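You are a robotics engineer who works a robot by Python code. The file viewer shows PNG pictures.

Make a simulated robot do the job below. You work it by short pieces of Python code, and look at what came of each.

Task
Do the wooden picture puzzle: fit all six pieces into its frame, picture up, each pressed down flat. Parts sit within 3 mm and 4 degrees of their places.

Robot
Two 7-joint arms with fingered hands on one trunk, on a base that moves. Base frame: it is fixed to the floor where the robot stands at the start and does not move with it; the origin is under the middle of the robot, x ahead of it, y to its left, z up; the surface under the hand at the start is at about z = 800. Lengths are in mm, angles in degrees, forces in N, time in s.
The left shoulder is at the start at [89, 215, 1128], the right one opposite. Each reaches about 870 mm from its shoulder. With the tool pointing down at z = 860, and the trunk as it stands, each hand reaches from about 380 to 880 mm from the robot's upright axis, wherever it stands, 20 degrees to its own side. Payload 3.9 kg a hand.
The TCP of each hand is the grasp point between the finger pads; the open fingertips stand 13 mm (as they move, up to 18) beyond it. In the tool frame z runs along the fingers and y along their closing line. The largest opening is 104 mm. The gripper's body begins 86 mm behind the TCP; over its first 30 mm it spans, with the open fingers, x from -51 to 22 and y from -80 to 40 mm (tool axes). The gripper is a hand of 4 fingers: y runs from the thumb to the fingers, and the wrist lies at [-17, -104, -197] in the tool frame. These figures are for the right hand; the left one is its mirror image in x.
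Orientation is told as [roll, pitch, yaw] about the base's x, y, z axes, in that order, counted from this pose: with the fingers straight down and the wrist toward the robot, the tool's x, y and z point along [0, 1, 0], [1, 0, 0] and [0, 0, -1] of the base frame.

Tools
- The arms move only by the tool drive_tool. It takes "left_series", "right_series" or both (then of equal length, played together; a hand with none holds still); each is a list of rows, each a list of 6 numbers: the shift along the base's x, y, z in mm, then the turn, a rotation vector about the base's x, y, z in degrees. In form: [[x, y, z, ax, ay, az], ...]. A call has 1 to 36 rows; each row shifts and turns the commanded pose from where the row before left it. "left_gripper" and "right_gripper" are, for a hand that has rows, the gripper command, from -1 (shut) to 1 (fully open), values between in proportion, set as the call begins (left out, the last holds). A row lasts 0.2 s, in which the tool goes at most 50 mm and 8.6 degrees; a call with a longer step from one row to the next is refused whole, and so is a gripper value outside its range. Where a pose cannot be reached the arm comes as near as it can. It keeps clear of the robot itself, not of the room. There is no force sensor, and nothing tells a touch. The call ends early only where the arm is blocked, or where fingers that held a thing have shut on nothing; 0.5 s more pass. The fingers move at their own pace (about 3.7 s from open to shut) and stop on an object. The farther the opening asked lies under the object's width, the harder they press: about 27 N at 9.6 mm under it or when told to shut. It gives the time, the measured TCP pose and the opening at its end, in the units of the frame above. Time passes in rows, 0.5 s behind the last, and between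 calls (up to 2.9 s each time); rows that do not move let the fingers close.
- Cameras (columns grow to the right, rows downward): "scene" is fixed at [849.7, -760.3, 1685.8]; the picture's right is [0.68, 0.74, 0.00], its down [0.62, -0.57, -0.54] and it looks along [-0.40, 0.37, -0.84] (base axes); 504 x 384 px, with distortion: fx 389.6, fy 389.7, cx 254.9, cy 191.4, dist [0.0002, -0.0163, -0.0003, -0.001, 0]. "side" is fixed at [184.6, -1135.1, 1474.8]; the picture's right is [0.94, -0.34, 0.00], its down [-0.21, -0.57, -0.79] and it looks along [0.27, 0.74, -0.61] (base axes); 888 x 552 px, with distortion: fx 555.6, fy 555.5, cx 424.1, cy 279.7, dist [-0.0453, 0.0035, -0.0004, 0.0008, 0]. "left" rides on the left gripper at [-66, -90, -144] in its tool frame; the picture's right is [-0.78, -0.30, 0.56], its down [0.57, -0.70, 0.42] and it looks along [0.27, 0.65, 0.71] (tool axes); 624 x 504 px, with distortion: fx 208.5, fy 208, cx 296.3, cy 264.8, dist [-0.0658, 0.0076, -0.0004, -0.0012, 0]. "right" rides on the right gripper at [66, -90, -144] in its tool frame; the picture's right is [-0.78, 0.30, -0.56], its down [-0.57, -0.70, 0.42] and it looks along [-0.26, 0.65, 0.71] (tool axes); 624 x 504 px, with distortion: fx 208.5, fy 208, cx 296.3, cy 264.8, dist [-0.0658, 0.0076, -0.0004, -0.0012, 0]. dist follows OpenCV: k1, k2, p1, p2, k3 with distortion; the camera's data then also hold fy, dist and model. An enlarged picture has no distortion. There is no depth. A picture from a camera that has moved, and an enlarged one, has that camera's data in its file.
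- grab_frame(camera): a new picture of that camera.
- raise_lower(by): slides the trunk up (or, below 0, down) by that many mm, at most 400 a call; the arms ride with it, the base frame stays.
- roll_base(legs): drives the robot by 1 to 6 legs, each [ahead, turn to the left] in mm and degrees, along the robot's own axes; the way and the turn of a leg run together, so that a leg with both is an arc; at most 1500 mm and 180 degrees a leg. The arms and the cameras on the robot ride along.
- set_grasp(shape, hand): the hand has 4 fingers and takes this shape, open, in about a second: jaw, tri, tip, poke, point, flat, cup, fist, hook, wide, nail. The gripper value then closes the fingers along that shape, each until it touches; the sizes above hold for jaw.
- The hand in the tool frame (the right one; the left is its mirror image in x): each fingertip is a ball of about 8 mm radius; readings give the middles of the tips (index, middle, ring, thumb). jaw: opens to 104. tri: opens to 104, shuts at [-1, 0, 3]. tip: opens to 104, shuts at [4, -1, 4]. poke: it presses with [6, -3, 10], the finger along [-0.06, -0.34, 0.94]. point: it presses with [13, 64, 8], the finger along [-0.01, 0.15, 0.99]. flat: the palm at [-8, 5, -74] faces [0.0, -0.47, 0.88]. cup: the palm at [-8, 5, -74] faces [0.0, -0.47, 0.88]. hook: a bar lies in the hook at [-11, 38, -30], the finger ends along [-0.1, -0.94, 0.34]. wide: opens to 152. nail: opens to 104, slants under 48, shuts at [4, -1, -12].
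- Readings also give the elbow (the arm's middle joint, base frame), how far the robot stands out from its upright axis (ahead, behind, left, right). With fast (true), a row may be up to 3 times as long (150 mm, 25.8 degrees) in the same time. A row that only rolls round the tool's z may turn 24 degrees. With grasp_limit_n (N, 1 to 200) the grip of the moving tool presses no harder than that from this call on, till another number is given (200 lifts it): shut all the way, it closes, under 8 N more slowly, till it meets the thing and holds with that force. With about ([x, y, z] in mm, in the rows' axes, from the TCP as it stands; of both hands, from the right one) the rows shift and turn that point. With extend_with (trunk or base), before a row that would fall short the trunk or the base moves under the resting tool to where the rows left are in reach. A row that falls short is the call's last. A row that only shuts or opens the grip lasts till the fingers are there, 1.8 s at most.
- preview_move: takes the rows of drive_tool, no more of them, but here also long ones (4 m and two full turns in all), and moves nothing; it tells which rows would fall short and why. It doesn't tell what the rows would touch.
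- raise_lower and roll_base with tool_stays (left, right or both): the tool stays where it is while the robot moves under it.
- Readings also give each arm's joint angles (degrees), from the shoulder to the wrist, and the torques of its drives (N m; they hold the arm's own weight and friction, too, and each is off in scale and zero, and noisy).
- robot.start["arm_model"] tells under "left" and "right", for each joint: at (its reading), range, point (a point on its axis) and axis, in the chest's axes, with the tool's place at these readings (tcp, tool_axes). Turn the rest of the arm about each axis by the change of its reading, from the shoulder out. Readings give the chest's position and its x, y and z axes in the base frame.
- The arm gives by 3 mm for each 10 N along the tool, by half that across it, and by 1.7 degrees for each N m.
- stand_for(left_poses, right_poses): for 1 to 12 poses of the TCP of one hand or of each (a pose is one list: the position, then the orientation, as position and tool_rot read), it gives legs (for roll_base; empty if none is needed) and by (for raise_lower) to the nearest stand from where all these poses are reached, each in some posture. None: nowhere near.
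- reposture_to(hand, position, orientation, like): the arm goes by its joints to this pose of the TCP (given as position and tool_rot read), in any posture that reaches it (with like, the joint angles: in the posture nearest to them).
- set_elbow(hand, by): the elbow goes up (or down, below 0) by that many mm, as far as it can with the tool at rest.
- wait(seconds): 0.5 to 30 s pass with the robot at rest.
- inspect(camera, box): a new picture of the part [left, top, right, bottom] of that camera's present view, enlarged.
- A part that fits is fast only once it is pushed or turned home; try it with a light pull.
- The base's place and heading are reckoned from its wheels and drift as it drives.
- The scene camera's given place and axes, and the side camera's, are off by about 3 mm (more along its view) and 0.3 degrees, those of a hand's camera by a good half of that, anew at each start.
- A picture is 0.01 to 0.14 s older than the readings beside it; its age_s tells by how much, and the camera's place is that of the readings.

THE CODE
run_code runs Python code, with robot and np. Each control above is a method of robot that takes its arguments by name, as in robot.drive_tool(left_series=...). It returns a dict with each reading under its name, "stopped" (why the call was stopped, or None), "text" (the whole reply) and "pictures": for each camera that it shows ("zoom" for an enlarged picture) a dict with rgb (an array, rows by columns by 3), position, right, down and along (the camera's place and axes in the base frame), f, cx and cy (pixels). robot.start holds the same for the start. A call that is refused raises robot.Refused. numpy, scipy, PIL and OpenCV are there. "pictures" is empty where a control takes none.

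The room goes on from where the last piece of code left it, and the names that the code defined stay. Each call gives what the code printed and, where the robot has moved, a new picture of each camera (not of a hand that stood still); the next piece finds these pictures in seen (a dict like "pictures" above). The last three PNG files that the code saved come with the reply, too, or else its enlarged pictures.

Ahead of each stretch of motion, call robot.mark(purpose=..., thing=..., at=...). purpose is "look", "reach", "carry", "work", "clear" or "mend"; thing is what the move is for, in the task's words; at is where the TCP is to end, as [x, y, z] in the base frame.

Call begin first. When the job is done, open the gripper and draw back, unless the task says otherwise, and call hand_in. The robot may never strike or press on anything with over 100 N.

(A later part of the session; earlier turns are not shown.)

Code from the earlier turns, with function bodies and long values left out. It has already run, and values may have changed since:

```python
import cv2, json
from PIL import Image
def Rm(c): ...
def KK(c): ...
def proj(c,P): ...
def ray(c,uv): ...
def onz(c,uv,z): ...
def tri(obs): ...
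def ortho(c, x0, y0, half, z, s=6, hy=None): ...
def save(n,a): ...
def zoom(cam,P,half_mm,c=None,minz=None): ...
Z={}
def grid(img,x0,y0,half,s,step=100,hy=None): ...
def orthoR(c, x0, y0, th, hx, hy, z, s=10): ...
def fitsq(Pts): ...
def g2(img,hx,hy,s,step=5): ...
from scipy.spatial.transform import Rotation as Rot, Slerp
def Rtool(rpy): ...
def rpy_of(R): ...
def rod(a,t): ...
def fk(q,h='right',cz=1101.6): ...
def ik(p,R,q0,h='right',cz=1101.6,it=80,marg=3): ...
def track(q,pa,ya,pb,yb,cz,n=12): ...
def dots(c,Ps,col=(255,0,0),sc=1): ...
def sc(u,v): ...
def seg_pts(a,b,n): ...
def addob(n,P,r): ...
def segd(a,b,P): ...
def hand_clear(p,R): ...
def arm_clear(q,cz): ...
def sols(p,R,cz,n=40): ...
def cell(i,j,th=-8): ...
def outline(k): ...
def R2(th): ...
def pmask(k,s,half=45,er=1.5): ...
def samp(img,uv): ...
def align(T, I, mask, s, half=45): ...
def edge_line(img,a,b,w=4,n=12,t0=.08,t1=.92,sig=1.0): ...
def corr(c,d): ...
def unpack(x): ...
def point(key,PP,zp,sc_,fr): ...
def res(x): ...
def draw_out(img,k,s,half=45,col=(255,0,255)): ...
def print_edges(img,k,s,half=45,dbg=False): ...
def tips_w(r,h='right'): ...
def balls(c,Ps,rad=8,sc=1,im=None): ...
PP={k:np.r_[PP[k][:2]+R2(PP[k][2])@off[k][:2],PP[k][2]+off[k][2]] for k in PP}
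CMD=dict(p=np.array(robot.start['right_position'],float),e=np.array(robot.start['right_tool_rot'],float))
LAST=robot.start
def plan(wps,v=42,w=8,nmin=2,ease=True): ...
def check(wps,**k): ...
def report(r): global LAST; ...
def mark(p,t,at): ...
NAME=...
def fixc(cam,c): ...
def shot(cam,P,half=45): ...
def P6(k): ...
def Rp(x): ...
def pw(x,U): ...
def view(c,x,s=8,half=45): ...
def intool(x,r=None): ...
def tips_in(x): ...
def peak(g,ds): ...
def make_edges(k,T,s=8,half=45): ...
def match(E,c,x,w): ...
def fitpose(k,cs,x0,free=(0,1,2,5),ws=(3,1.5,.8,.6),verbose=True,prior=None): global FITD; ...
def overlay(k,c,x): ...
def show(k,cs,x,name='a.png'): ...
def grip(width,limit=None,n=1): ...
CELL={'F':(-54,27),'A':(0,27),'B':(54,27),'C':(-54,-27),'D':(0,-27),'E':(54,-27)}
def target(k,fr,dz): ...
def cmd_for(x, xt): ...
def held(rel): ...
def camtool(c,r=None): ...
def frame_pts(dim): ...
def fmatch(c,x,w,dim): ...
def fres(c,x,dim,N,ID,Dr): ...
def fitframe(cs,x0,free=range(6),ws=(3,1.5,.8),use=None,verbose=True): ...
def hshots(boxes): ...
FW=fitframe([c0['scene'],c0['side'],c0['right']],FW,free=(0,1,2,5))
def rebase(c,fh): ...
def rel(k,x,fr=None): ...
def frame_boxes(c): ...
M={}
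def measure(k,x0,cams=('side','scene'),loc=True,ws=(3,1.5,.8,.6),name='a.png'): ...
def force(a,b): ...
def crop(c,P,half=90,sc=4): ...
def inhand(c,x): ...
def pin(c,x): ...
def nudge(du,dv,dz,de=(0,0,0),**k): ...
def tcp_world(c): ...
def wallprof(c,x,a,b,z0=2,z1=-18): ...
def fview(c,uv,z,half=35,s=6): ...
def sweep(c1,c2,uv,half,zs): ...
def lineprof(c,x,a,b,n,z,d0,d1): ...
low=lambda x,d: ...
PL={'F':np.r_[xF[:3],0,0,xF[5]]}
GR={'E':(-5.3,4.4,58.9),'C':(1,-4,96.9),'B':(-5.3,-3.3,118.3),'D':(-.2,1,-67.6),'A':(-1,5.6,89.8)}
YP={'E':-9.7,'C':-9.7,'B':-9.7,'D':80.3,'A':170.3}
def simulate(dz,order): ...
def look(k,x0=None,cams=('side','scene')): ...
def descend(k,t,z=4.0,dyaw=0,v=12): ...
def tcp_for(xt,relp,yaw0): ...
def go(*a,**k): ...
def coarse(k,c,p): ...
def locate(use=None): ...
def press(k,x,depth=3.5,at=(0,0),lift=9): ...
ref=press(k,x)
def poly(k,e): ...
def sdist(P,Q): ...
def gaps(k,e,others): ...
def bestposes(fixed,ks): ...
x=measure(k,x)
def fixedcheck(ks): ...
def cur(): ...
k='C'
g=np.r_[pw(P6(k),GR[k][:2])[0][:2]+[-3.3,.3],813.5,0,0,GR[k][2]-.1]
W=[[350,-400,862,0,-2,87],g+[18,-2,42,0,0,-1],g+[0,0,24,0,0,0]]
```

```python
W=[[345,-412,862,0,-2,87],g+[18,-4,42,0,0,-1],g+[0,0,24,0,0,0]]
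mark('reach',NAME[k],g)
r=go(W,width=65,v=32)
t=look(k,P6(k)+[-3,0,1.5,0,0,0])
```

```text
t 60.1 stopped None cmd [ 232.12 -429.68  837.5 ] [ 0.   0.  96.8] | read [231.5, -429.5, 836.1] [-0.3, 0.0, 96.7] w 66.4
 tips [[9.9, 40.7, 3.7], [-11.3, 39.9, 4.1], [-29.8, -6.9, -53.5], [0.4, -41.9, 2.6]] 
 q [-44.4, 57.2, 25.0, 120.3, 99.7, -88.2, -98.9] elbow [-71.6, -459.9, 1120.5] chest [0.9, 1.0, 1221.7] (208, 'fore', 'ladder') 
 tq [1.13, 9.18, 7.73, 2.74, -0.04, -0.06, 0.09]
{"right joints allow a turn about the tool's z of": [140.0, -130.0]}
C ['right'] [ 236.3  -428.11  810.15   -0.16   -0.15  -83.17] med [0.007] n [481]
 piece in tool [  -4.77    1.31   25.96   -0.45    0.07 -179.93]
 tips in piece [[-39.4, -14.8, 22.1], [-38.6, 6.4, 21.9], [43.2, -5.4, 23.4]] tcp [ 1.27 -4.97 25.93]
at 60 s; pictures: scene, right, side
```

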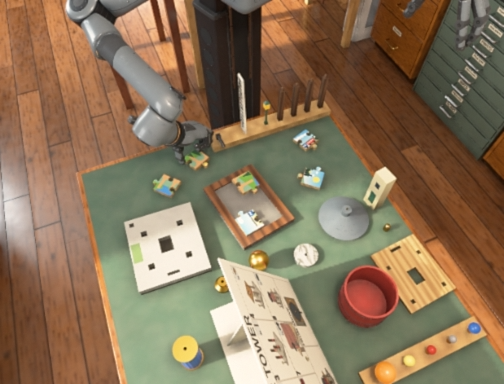

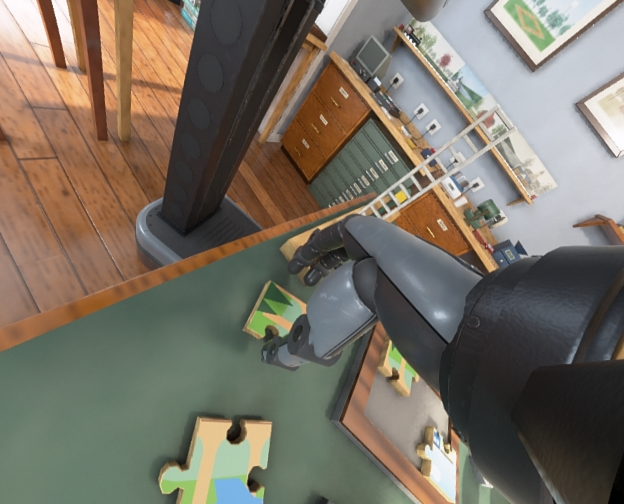

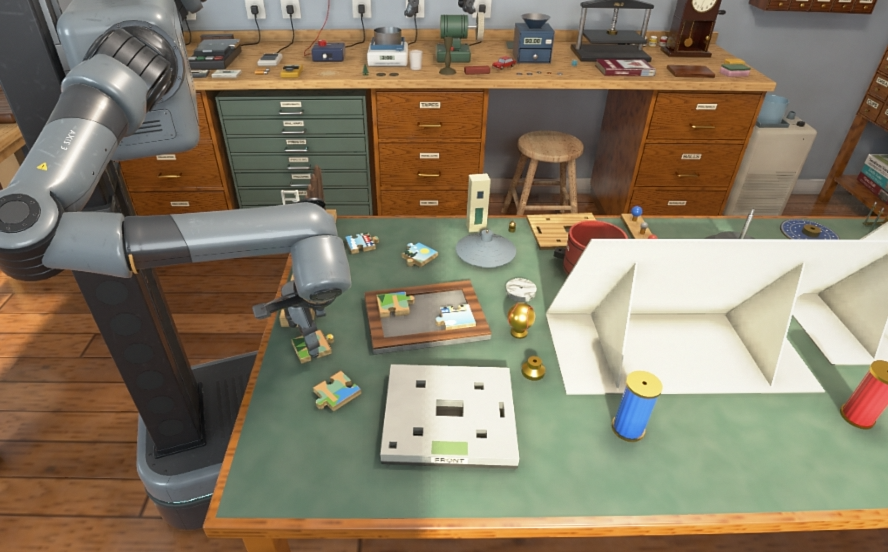

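View /workdir/runs/start0/a.png

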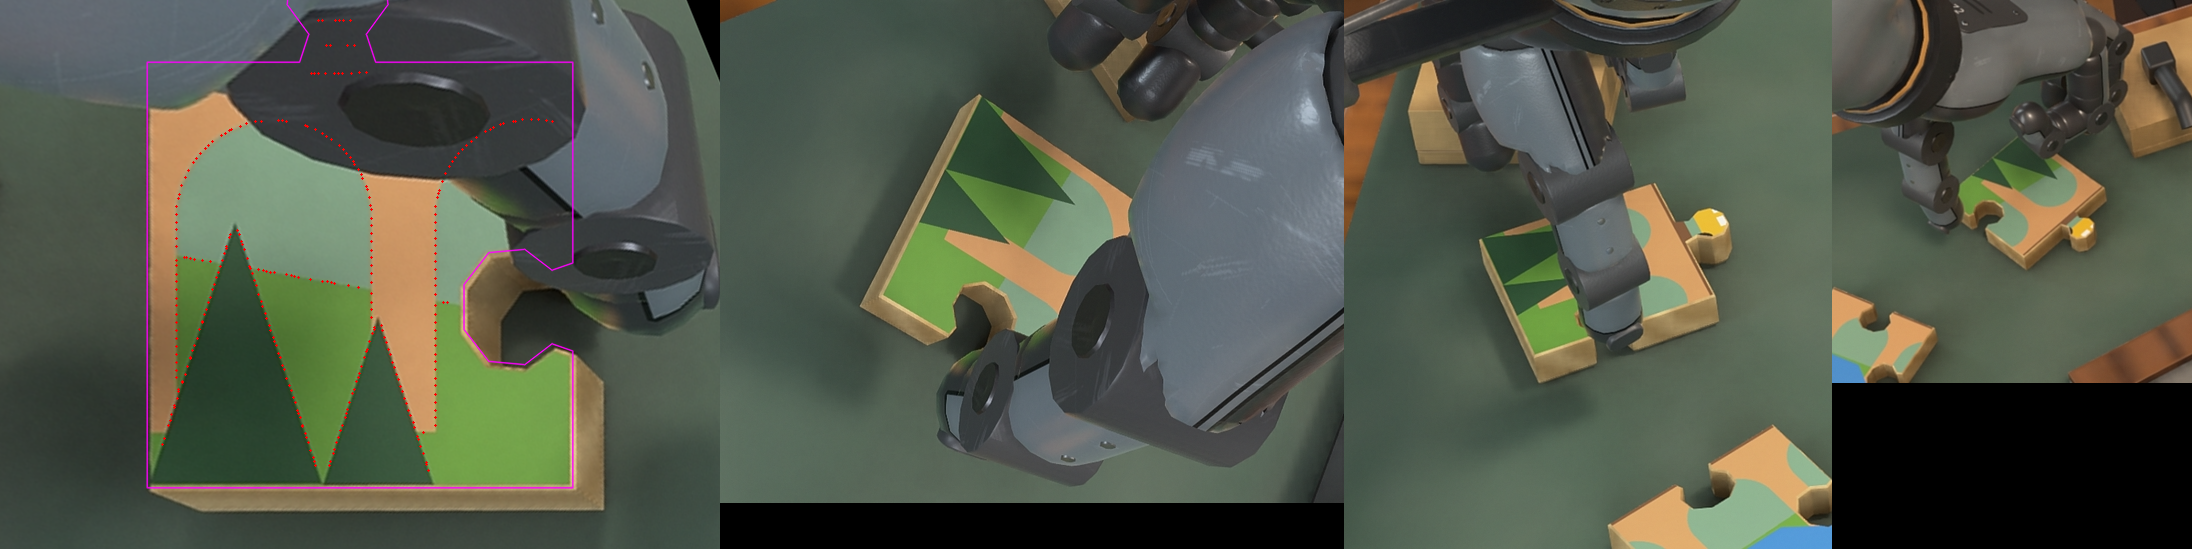

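```python
GR['C']=(1.0,-3.4,96.9)
r=descend(k,t,z=4.8)
t=look(k,M['x'])
if abs(t[1]+3.4)<1.3 and 3.5<t[2]<5.4:
    r=grip(0,8,n=1); t=look(k,M['x'])
```

```text
t 61.3 stopped None cmd [ 233.65 -429.23  816.37] [ 0.   0.  96.8] | read [232.9, -430.2, 815.6] [-0.4, -0.1, 96.7] w 65.9
 tips [[9.9, 40.7, 3.7], [-11.0, 38.8, 4.2], [-29.8, -6.9, -53.5], [0.4, -41.9, 2.6]] 
 q [-42.2, 56.9, 21.3, 117.5, 98.0, -86.9, -100.4] elbow [-69.9, -459.1, 1114.4] chest [0.6, 0.7, 1221.7] (196, 'fore', 'spout') 
 tq [1.02, 7.46, 6.96, 3.17, 0.45, 0.23, 0.04]
{"right joints allow a turn about the tool's z of": [130.0, -130.0]}
C ['right'] [ 236.6  -429.48  810.42   -0.16   -0.16  -83.26] med [0.007] n [427]
 piece in tool [  -3.19    2.44    5.98   -0.42   -0.15 -179.94]
 tips in piece [[-38.3, -13.1, 2.3], [-36.3, 7.8, 1.9], [44.3, -3.7, 3.2]] tcp [ 2.45 -3.24  5.95]
at 61 s; pictures: scene, right, side
```

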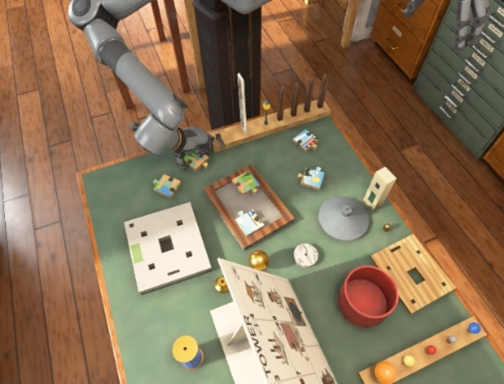

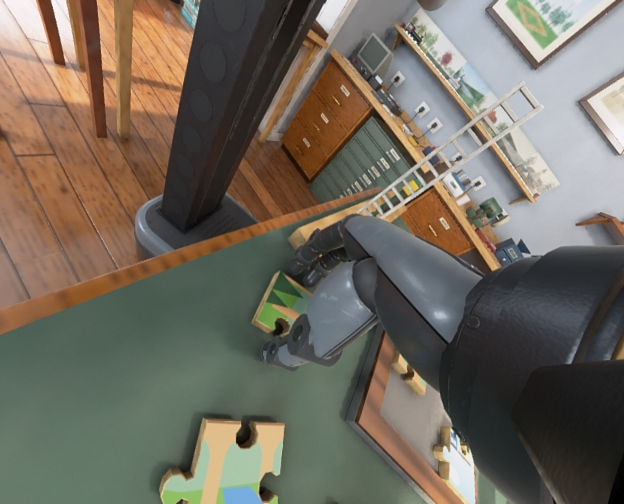

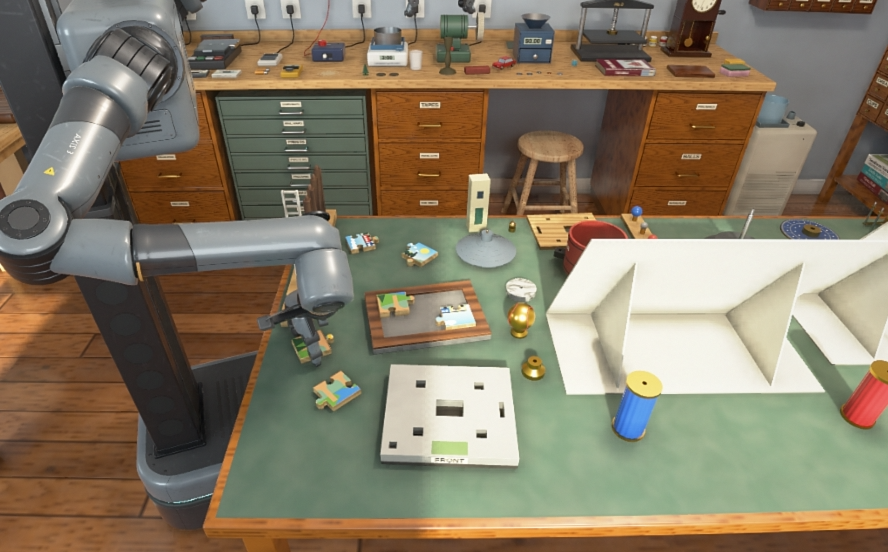

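View /workdir/runs/start0/a.png

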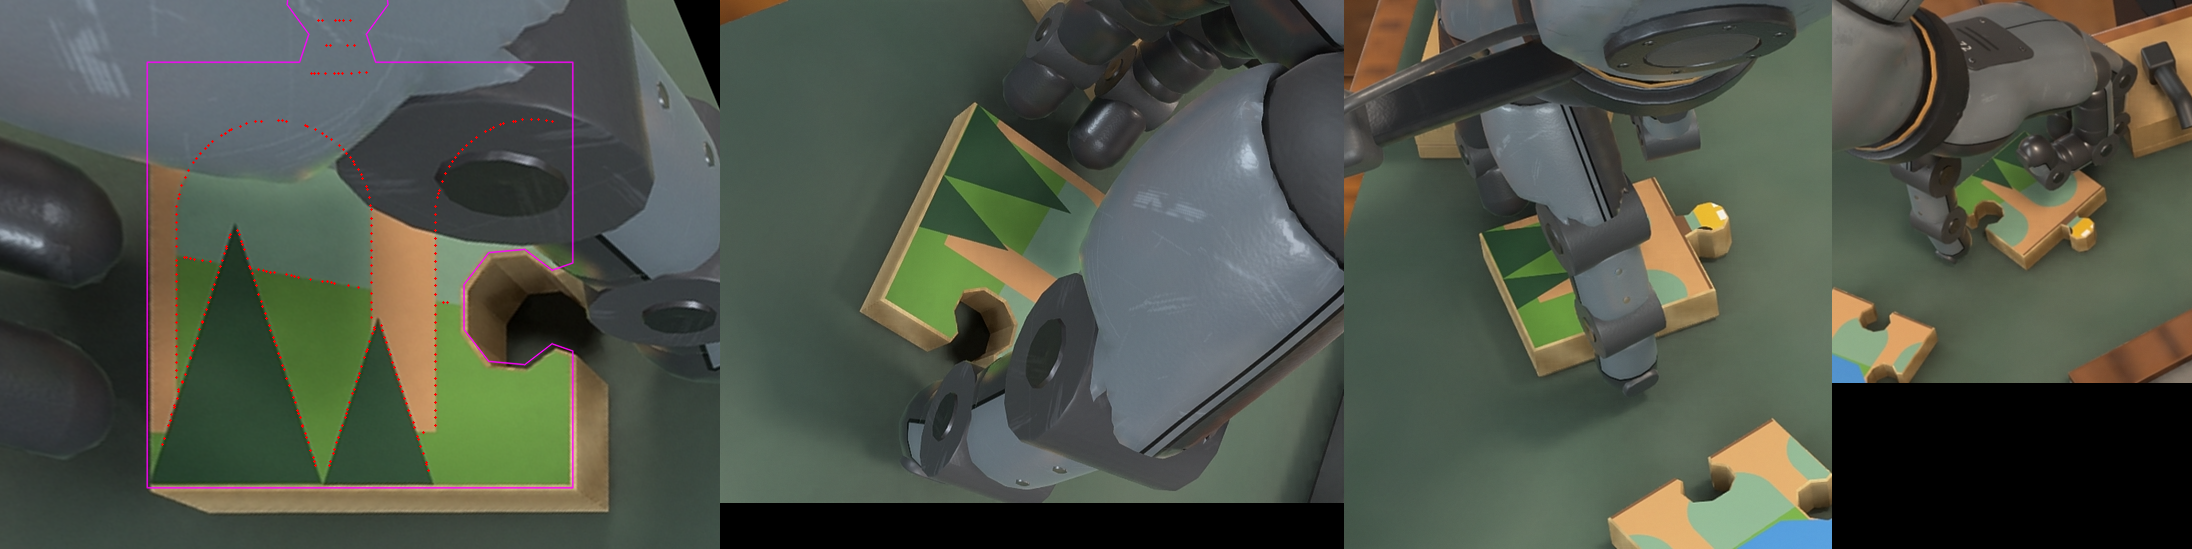

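```python
d=Rp(P6(k))@[2.0,0,-.3]
r=go([np.r_[CMD['p']+d,CMD['e']]],width=0,limit=8,post=2,nmin=1,ease=False)
t=look(k,M['x'])
b=robot.inspect(camera='scene',box=[205,60,340,160])['pictures']['zoom']
A_=Z['rack','scene']['rgb'].astype(np.float32).mean(2); B_=b['rgb'].astype(np.float32).mean(2)
print('rack shift px',cv2.phaseCorrelate(A_[40:320,100:260],B_[40:320,100:260],cv2.createHanningWindow((160,280),cv2.CV_32F)))
```

```text
t 62.4 stopped None cmd [ 233.89 -431.21  816.07] [ 0.   0.  96.8] | read [233.4, -431.8, 815.7] [-0.2, 0.3, 96.7] w 49.0
 tips [[8.7, 28.8, 3.7], [-11.1, 30.2, 4.7], [-29.8, -6.9, -53.5], [-0.1, -37.5, 2.8]] 
 q [-42.2, 57.0, 21.2, 117.4, 97.8, -86.8, -100.4] elbow [-69.9, -459.1, 1114.4] chest [0.9, 1.1, 1221.7] (196, 'fore', 'spout') 
 tq [1.15, 8.96, 7.33, 2.82, -0.05, -0.11, 0.08]
{"right joints allow a turn about the tool's z of": [130.0, -130.0]}
C ['right'] [ 237.95 -433.53  810.28   -0.11   -0.18  -82.72] med [0.007] n [421]
 piece in tool [  -2.79   -1.55    5.32   -0.38    0.1  -179.35]
 tips in piece [[-30.5, -11.2, 1.5], [-31.7, 8.7, 0.6], [35.9, -3.1, 2.6]] tcp [-1.59 -2.8   5.3 ]
rack shift px ((0.015276295336676071, 0.011207169931907401), 0.8967520020074314)
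at 62 s; pictures: scene, right, side
```

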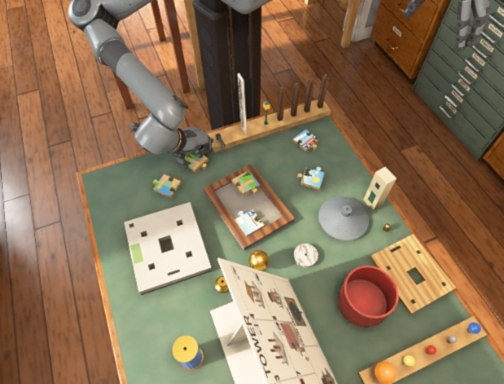

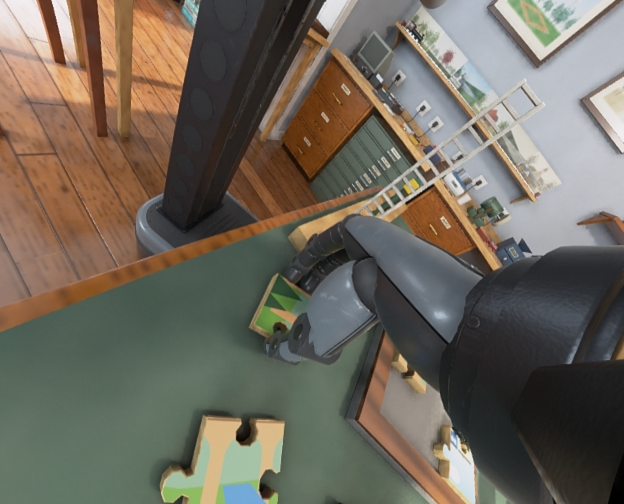

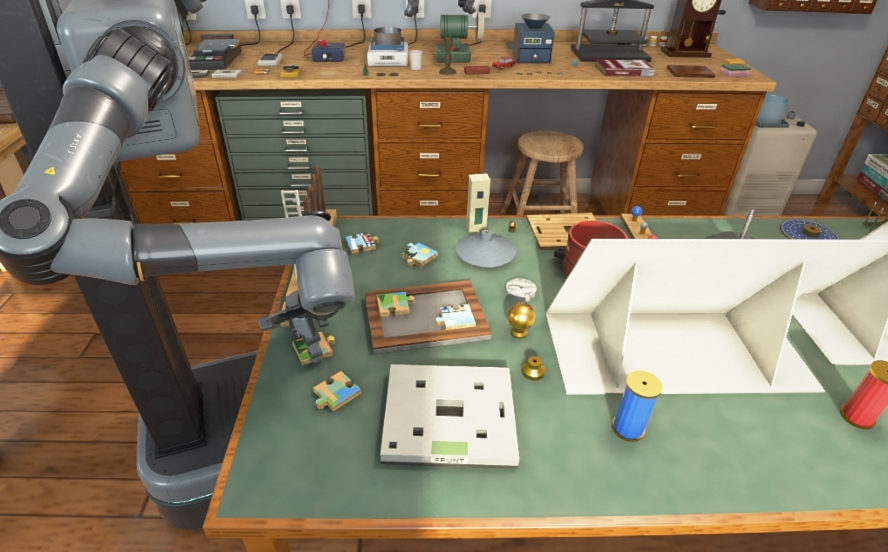

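View /workdir/runs/start0/a.png

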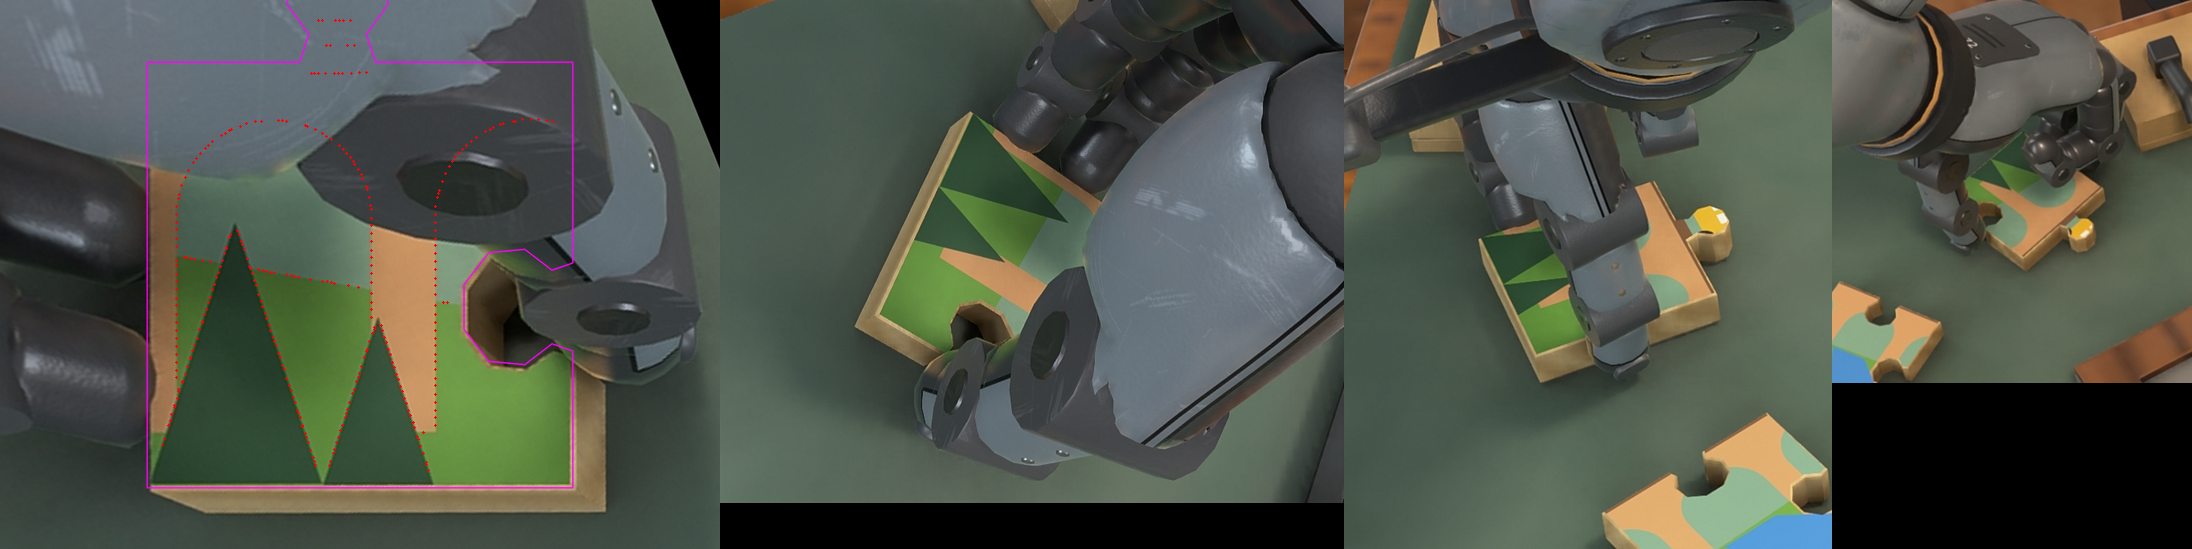

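```python
t=look(k,M['x']); im1=np.array(Image.open('a.png'))[:,:1344]
xt=target(k,FW,22); c=tcp_for(xt,M['rel'],YP[k]); mark('carry',NAME[k],c-[0,0,12,0,0,0])
r=go([np.r_[CMD['p']+[0,0,8],CMD['e']]],v=5)
t=look(k,M['x']+[0,0,7,0,0,0]); save('b.png',np.vstack([im1,np.array(Image.open('a.png'))[:,:1344]]))
```

```text
C ['right'] [ 237.96 -433.54  810.29   -0.13   -0.2   -82.72] med [0.007] n [422]
 piece in tool [  -2.8    -1.57    5.31   -0.4     0.08 -179.35]
 tips in piece [[-30.5, -11.2, 1.5], [-31.7, 8.7, 0.6], [35.9, -3.1, 2.5]] tcp [-1.61 -2.82  5.29]
t 63.4 stopped None cmd [ 233.89 -431.21  824.07] [ 0.   0.  96.8] | read [235.0, -430.9, 823.1] [-0.3, 0.3, 96.7] w 39.5
 tips [[9.3, 25.4, 3.5], [-11.4, 25.5, 3.1], [-30.0, -7.1, -62.5], [-0.8, -31.6, 3.0]] 
 q [-42.8, 57.1, 22.5, 118.4, 98.4, -87.4, -99.8] elbow [-68.3, -460.8, 1116.6] chest [0.6, -0.0, 1222.3] (201, 'fore', 'spout') 
 tq [0.26, 8.58, 7.6, 2.97, 0.12, -0.24, 0.07]
{"right joints allow a turn about the tool's z of": [130.0, -130.0]}
C ['right'] [ 237.62 -435.87  816.3     1.63    6.49  -81.93] med [0.006] n [414]
 piece in tool [  -3.27   -4.79    7.24    1.34    6.73 -178.69]
 tips in piece [[-30.7, -11.9, 0.4], [-30.4, 8.8, 0.4], [26.1, -2.9, 7.4]] tcp [-5.68 -3.    6.69]
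at 63 s; pictures: scene, right, side, b.png
```

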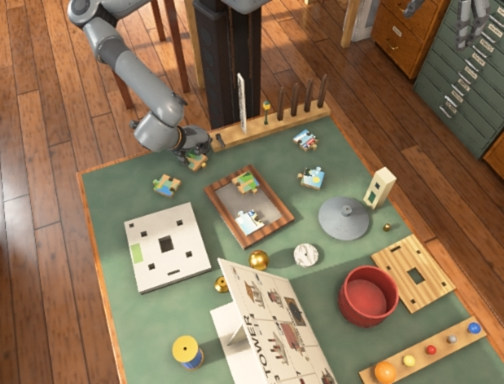

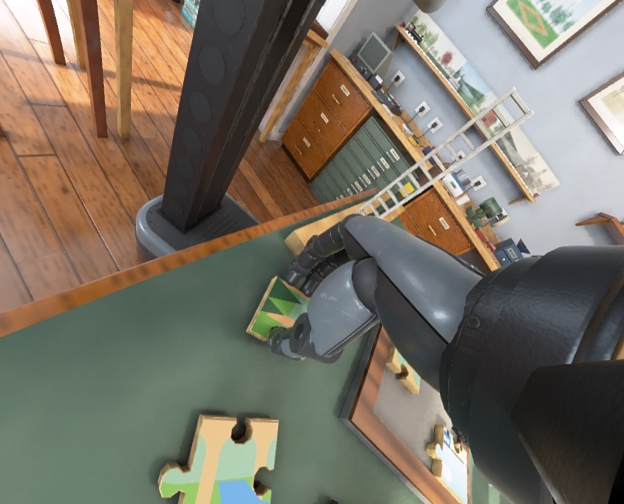

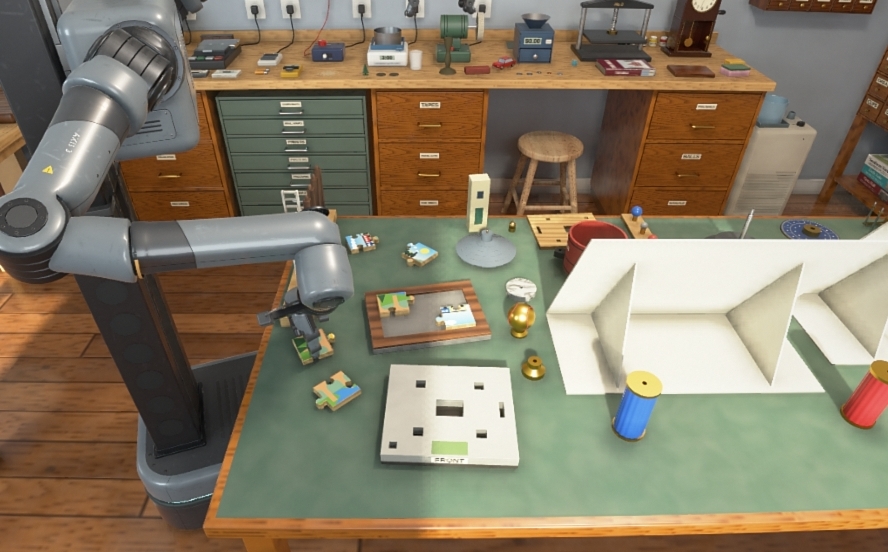

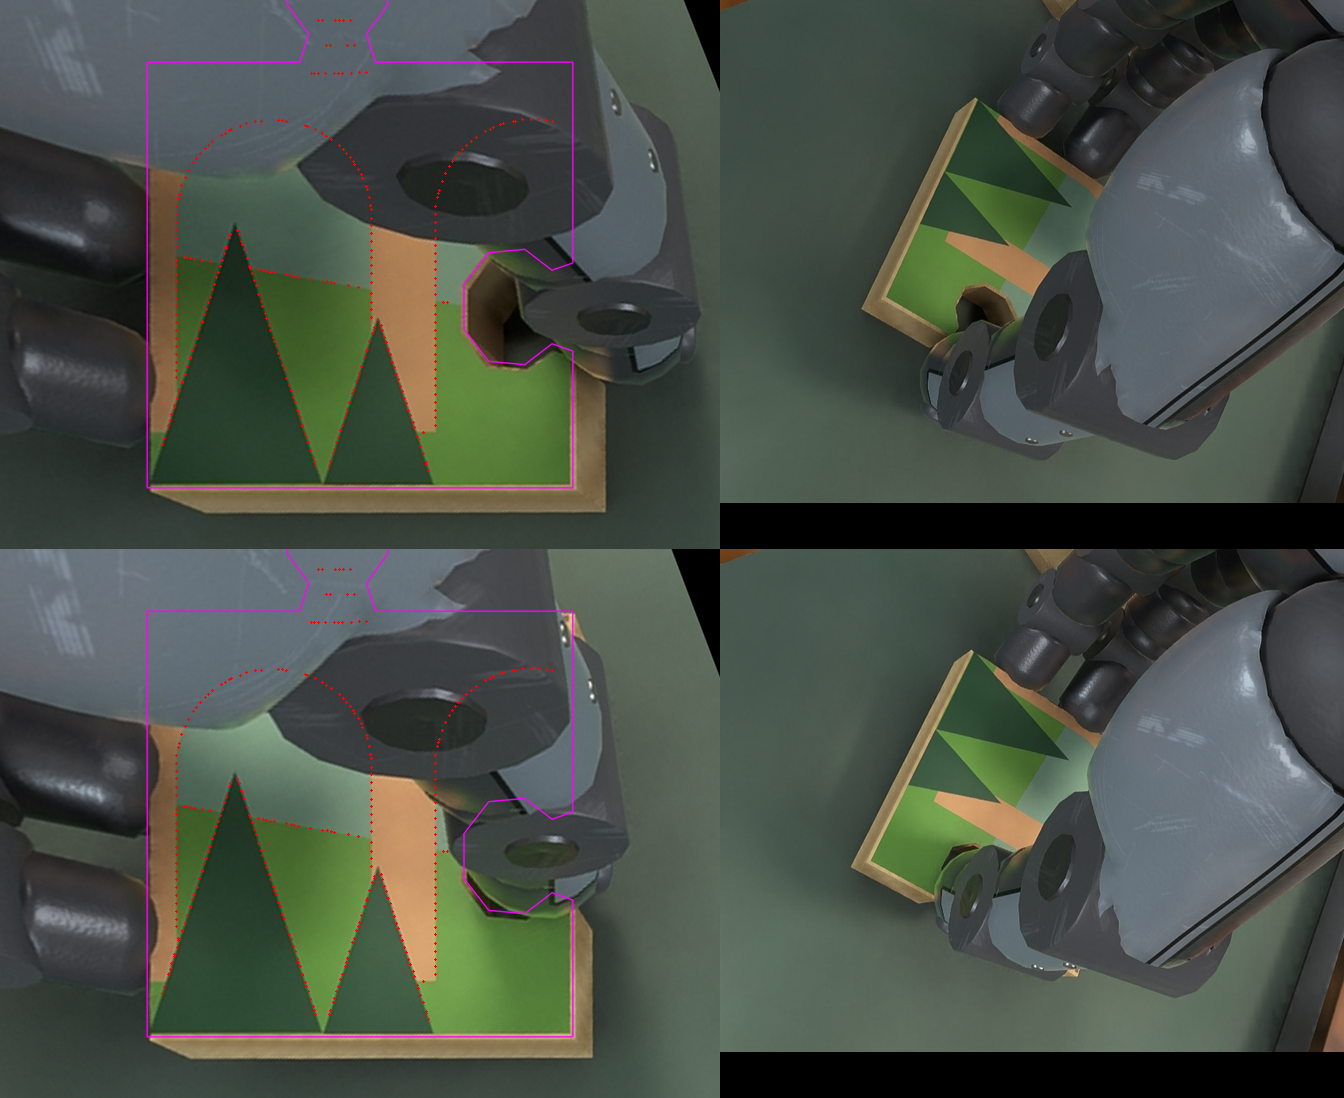

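```python
mark('mend',NAME[k],CMD['p']-[0,0,10])
r=go([np.r_[CMD['p']+[0,-2,-5.5],CMD['e']]],v=5)
r=grip(61)
t=look(k,np.r_[M['x'][:2]+[0,-1.5],810.3,0,0,M['x'][5]])
```

```text
t 64.3 stopped None cmd [ 233.89 -433.21  818.57] [ 0.   0.  96.8] | read [234.6, -432.4, 820.6] [-0.4, 0.3, 96.7] w 37.5
 tips [[9.3, 25.4, 3.5], [-10.8, 25.2, 3.8], [-30.2, -5.1, -62.3], [-0.7, -31.2, 3.0]] 
 q [-42.5, 57.1, 22.1, 117.8, 98.1, -87.2, -100.2] elbow [-67.1, -456.7, 1111.9] chest [-0.1, 0.4, 1222.9] (201, 'fore', 'spout') 
 tq [-0.1, 8.37, 6.23, 2.51, -0.06, 0.07, 0.12]
{"right joints allow a turn about the tool's z of": [130.0, -130.0]}
t 65.9 stopped None cmd [ 233.89 -433.21  818.57] [ 0.   0.  96.8] | read [233.4, -434.3, 818.2] [-0.2, 0.2, 96.8] w 61.8
 tips [[10.0, 37.7, 4.2], [-10.9, 38.6, 4.1], [-30.8, -6.7, -53.9], [0.4, -39.7, 3.0]] 
 q [-42.3, 57.0, 21.8, 117.5, 98.1, -87.2, -100.4] elbow [-66.7, -459.3, 1116.0] chest [0.5, -0.4, 1221.0] (199, 'fore', 'spout') 
 tq [0.72, 8.11, 7.47, 2.93, 0.16, -0.18, 0.06]
{"right joints allow a turn about the tool's z of": [130.0, -130.0]}
C ['right'] [ 235.64 -439.11  810.62   -0.12   -0.05  -82.62] med [0.007] n [428]
 piece in tool [  -2.58   -6.2     8.1    -0.36    0.06 -179.29]
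 tips in piece [[-44.1, -12.1, 3.8], [-44.7, 8.9, 4.0], [33.5, -3.4, 5.1]] tcp [-6.24 -2.55  8.07]
at 66 s; pictures: scene, right, side
```

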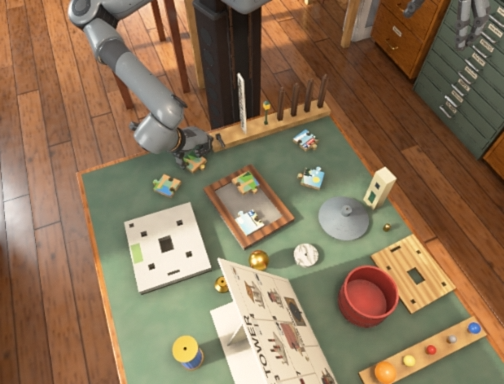

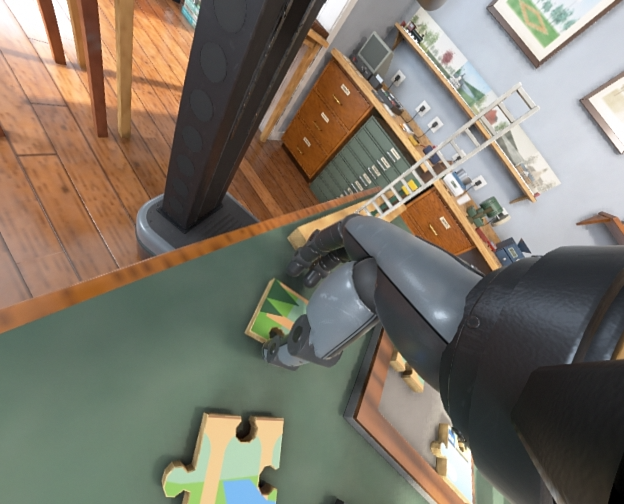

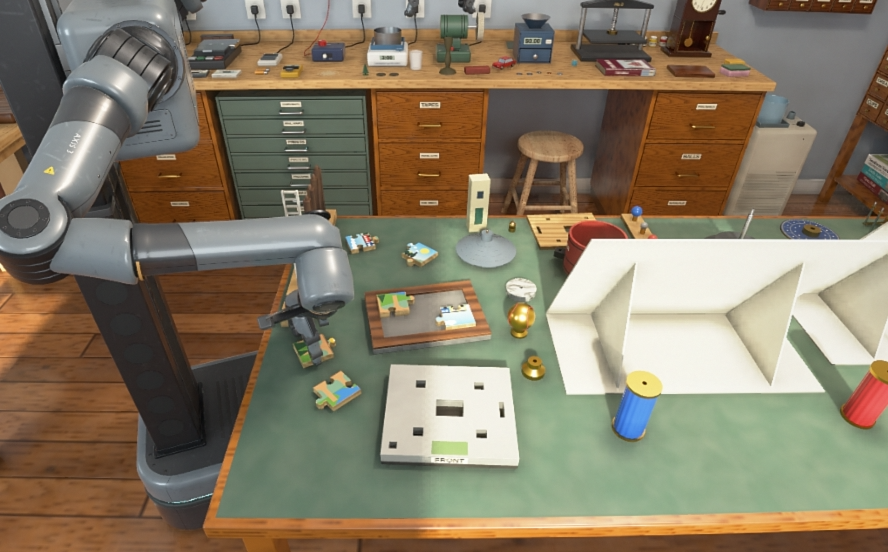

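```python
PP['C'][2]=-82.6
d=Rp(P6(k))@(np.array([1.8,-3.2,3.0])-t)
r=go([np.r_[CMD['p']+d*[.85,.85,.15],CMD['e']+[0,-1.5,.4]],np.r_[CMD['p']+d,CMD['e']+[0,-2.5,.6]]],v=5)
t=look(k,M['x'])
if abs(t[1]+3.3)<1.2 and 2.0<t[2]<3.5:
    r=grip(0,8,n=2); t=look(k,M['x'])
```

```text
t 67.3 stopped None cmd [ 234.28 -441.27  813.5 ] [ 0.  -2.5 97.4] | read [234.1, -442.3, 814.3] [0.1, -2.4, 97.2] w 61.2
 tips [[10.0, 37.7, 4.2], [-10.9, 38.6, 4.1], [-30.8, -6.7, -53.9], [0.4, -39.7, 3.0]] 
 q [-40.0, 57.4, 20.9, 113.0, 100.4, -89.4, -103.1] elbow [-56.8, -461.6, 1110.5] chest [-0.3, 0.2, 1222.0] (206, 'fore', 'spout') 
 tq [0.19, 9.15, 6.98, 2.44, 0.03, 0.07, 0.02]
{"right joints allow a turn about the tool's z of": [140.0, -120.0]}
C ['right'] [ 237.3  -438.67  811.     -0.15   -0.16  -82.55] med [0.007] n [426]
 piece in tool [  -3.27    2.63    3.7    -0.05   -2.35 -179.82]
 tips in piece [[-35.1, -13.2, 0.9], [-35.9, 7.7, 1.1], [42.3, -3.8, -1.0]] tcp [ 2.77 -3.28  3.59]
at 67 s; pictures: scene, right, side
```

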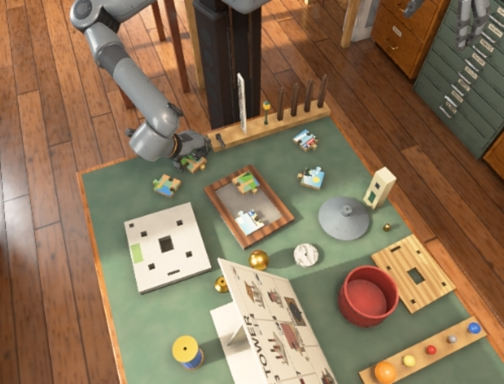

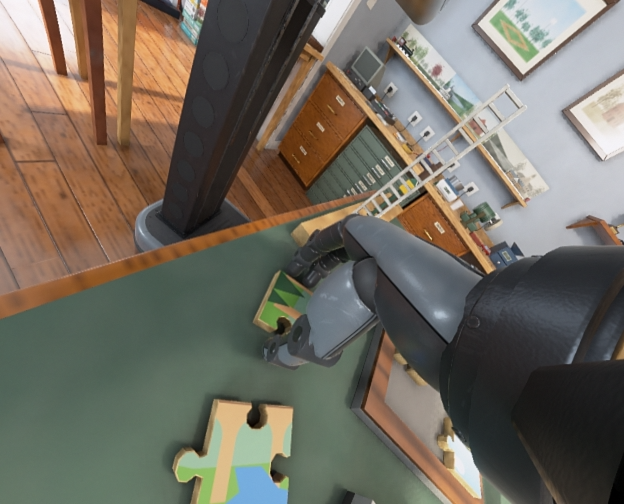

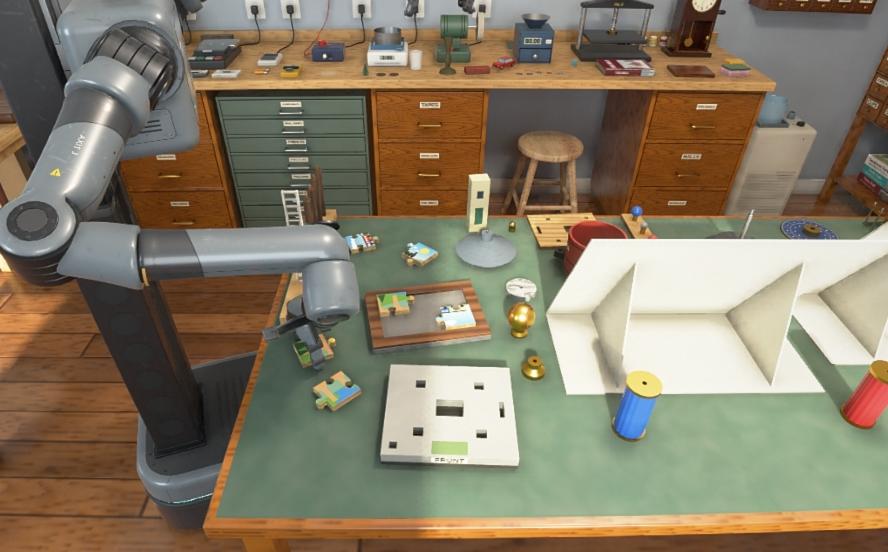

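```python
r=go([np.r_[CMD['p']+[0,.3,-.7],CMD['e']]],width=0,limit=8,post=6,nmin=1,ease=False)
t=look(k,M['x'])
mark('carry',NAME[k],c-[0,0,12,0,0,0])
r=go([np.r_[CMD['p']+[0,0,9],CMD['e']]],v=5)
t=look(k,M['x']+[0,0,8,0,0,0]); save('b.png',np.array(Image.open('a.png')))
```

```text
t 69.9 stopped None cmd [ 234.28 -440.97  812.8 ] [ 0.  -2.5 97.4] | read [234.5, -442.3, 814.0] [0.1, -2.0, 97.1] w 44.2
 tips [[9.0, 25.7, 3.8], [-10.9, 27.6, 3.7], [-30.1, -4.8, -63.2], [-0.1, -36.7, 3.2]] 
 q [-40.0, 57.4, 20.9, 113.2, 100.2, -89.2, -102.9] elbow [-56.8, -461.6, 1110.5] chest [-0.4, -0.1, 1222.0] (206, 'fore', 'spout') 
 tq [0.29, 7.88, 5.78, 2.68, 0.45, 0.01, -0.04]
{"right joints allow a turn about the tool's z of": [140.0, -120.0]}
C ['right'] [ 233.86 -449.31  823.02    0.98    0.08  -82.62] med [0.011] n [28]
 piece in tool [   1.65   -6.71   -8.73    0.98   -1.94 -179.76]
 tips in piece [[-32.8, -7.4, -11.3], [-34.7, 12.5, -11.5], [29.6, 1.4, -13.0]] tcp [-7.    1.53 -8.53]
t 70.9 stopped None cmd [ 234.28 -440.97  821.8 ] [ 0.  -2.5 97.4] | read [234.5, -441.4, 820.6] [0.3, -2.5, 97.1] w 43.8
 tips [[8.4, 26.9, 3.9], [-10.9, 27.6, 3.7], [-30.1, -4.8, -63.2], [-0.6, -35.7, 2.6]] 
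 q [-40.5, 57.5, 22.2, 113.7, 101.3, -90.1, -102.6] elbow [-60.3, -461.2, 1116.1] chest [0.1, 0.6, 1221.3] (210, 'fore', 'spout') 
 tq [0.83, 9.63, 7.85, 2.68, 0.21, -0.23, 0.08]
{"right joints allow a turn about the tool's z of": [150.0, -120.0]}
C ['right'] [ 238.3  -444.95  818.03   -0.16    0.13  -82.7 ] med [0.008] n [416]
 piece in tool [  -3.19   -3.13    3.05    0.01   -2.31 -179.85]
 tips in piece [[-30.1, -11.5, 0.4], [-30.7, 7.8, 0.6], [32.6, -2.7, -0.9]] tcp [-3.01 -3.18  3.17]
at 71 s; pictures: scene, right, side
```

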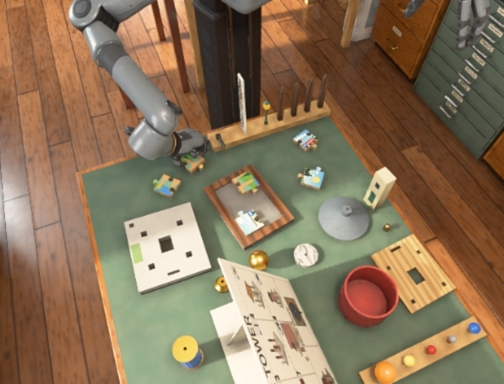

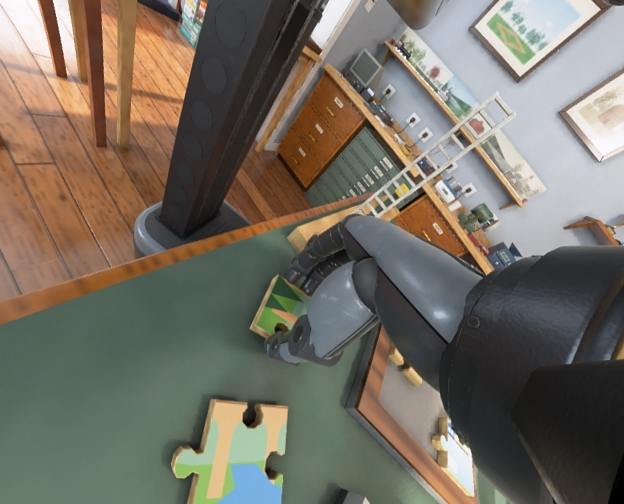

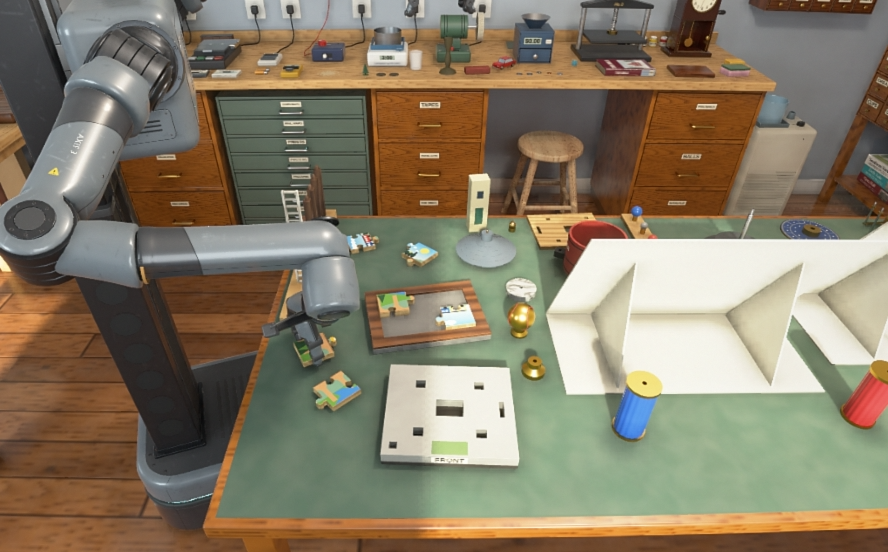

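```python
def tgt(k,e,dz,tilt=(0,0)):
    R=Rp(FW)@Rot.from_euler('xyz',[*tilt,e[2]],degrees=True).as_matrix()
    return np.r_[pw(FW,[CELL[k][0]+e[0],CELL[k][1]+e[1],dz])[0],Rot.from_matrix(R).as_euler('xyz',degrees=True)]
xt=tgt(k,(.1,.3,0),22); c=tcp_for(xt,M['rel'],YP[k]); c[:3]+=[-.8,-1.8,1.8]; c[5]-=.1; print(c)
W=[[250,-442,846,0,-2.4,92],[370,-430,862,0,-2.4,45],c+[-18,-4,14,0,0,5],c]; check(W,v=32,w=7.5)
r=go(W,v=32,w=7.5); M['fh']=np.array([450.5,-421.3,815,0,0,170.3])
x=measure(k,xt,ws=(5,3,1.5,.8)); print(pin(M['cs'][0],M['xa']), CMD['p']-tcp_world(M['cs'][0]))
```

```text
[ 510.43 -402.08  840.54    0.02   -2.31   -9.97]
17 rows; hand (26, 'fing', 'spout') arm (81, 'fore', 'ladder') ik 0.2 q [-10.  41.  -3. 113.  22. -61.  29.] elbow [  49. -410. 1001.]
every row is in reach
right fingertips at the last pose, as now bent (base frame): [[539.0, -398.0, 837.0], [535.0, -418.0, 837.0], [498.0, -431.0, 904.0], [475.0, -396.0, 836.0]]
t 74.8 stopped None cmd [ 510.43 -402.08  840.54] [ 0.02 -2.31 -9.97] | read [510.6, -402.4, 840.3] [0.0, -2.5, -9.7] w 43.5
 tips [[8.4, 26.9, 3.9], [-10.9, 27.6, 3.7], [-29.6, -3.6, -65.2], [-0.6, -35.7, 2.6]] 
 q [-10.2, 39.9, -3.1, 113.4, 21.8, -60.6, 27.5] elbow [47.5, -409.0, 1000.0] chest [-0.2, 0.9, 1222.5] (79, 'fore', 'ladder') 
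 tq [6.93, 7.07, 6.47, 6.09, -1.17, 0.68, 0.12]
{"right joints allow a turn about the tool's z of": [200.0, -210.0]}
frame ['right', 'right', 'right'] [ 450.49 -421.48  815.91   -0.39   -0.14  170.22] 1:0.21(1) 2:0.05(26) 3:0.03(25) 5:-0.02(6) 6:-0.03(39) 7:-0.01(47)
C ['right'] [ 506.8  -403.74  835.46    0.03    0.94  170.23] med [0.008] n [411]
   hand only [ 0.87  1.27 21.89  0.03  0.94 -0.06]
C ['right', 'side', 'scene'] [ 506.66 -403.7   835.62   -0.22    0.9   170.24] med [0.027, 0.02, 0.243] n [410, 582, 78]
   joint     [ 1.02  1.26 22.05 -0.22  0.9  -0.04]
[ -3.1   -2.92   3.51  -0.37  -1.65 179.89] [ 0.38 -0.94  1.46]
at 75 s; pictures: scene, right, side, a.png
```

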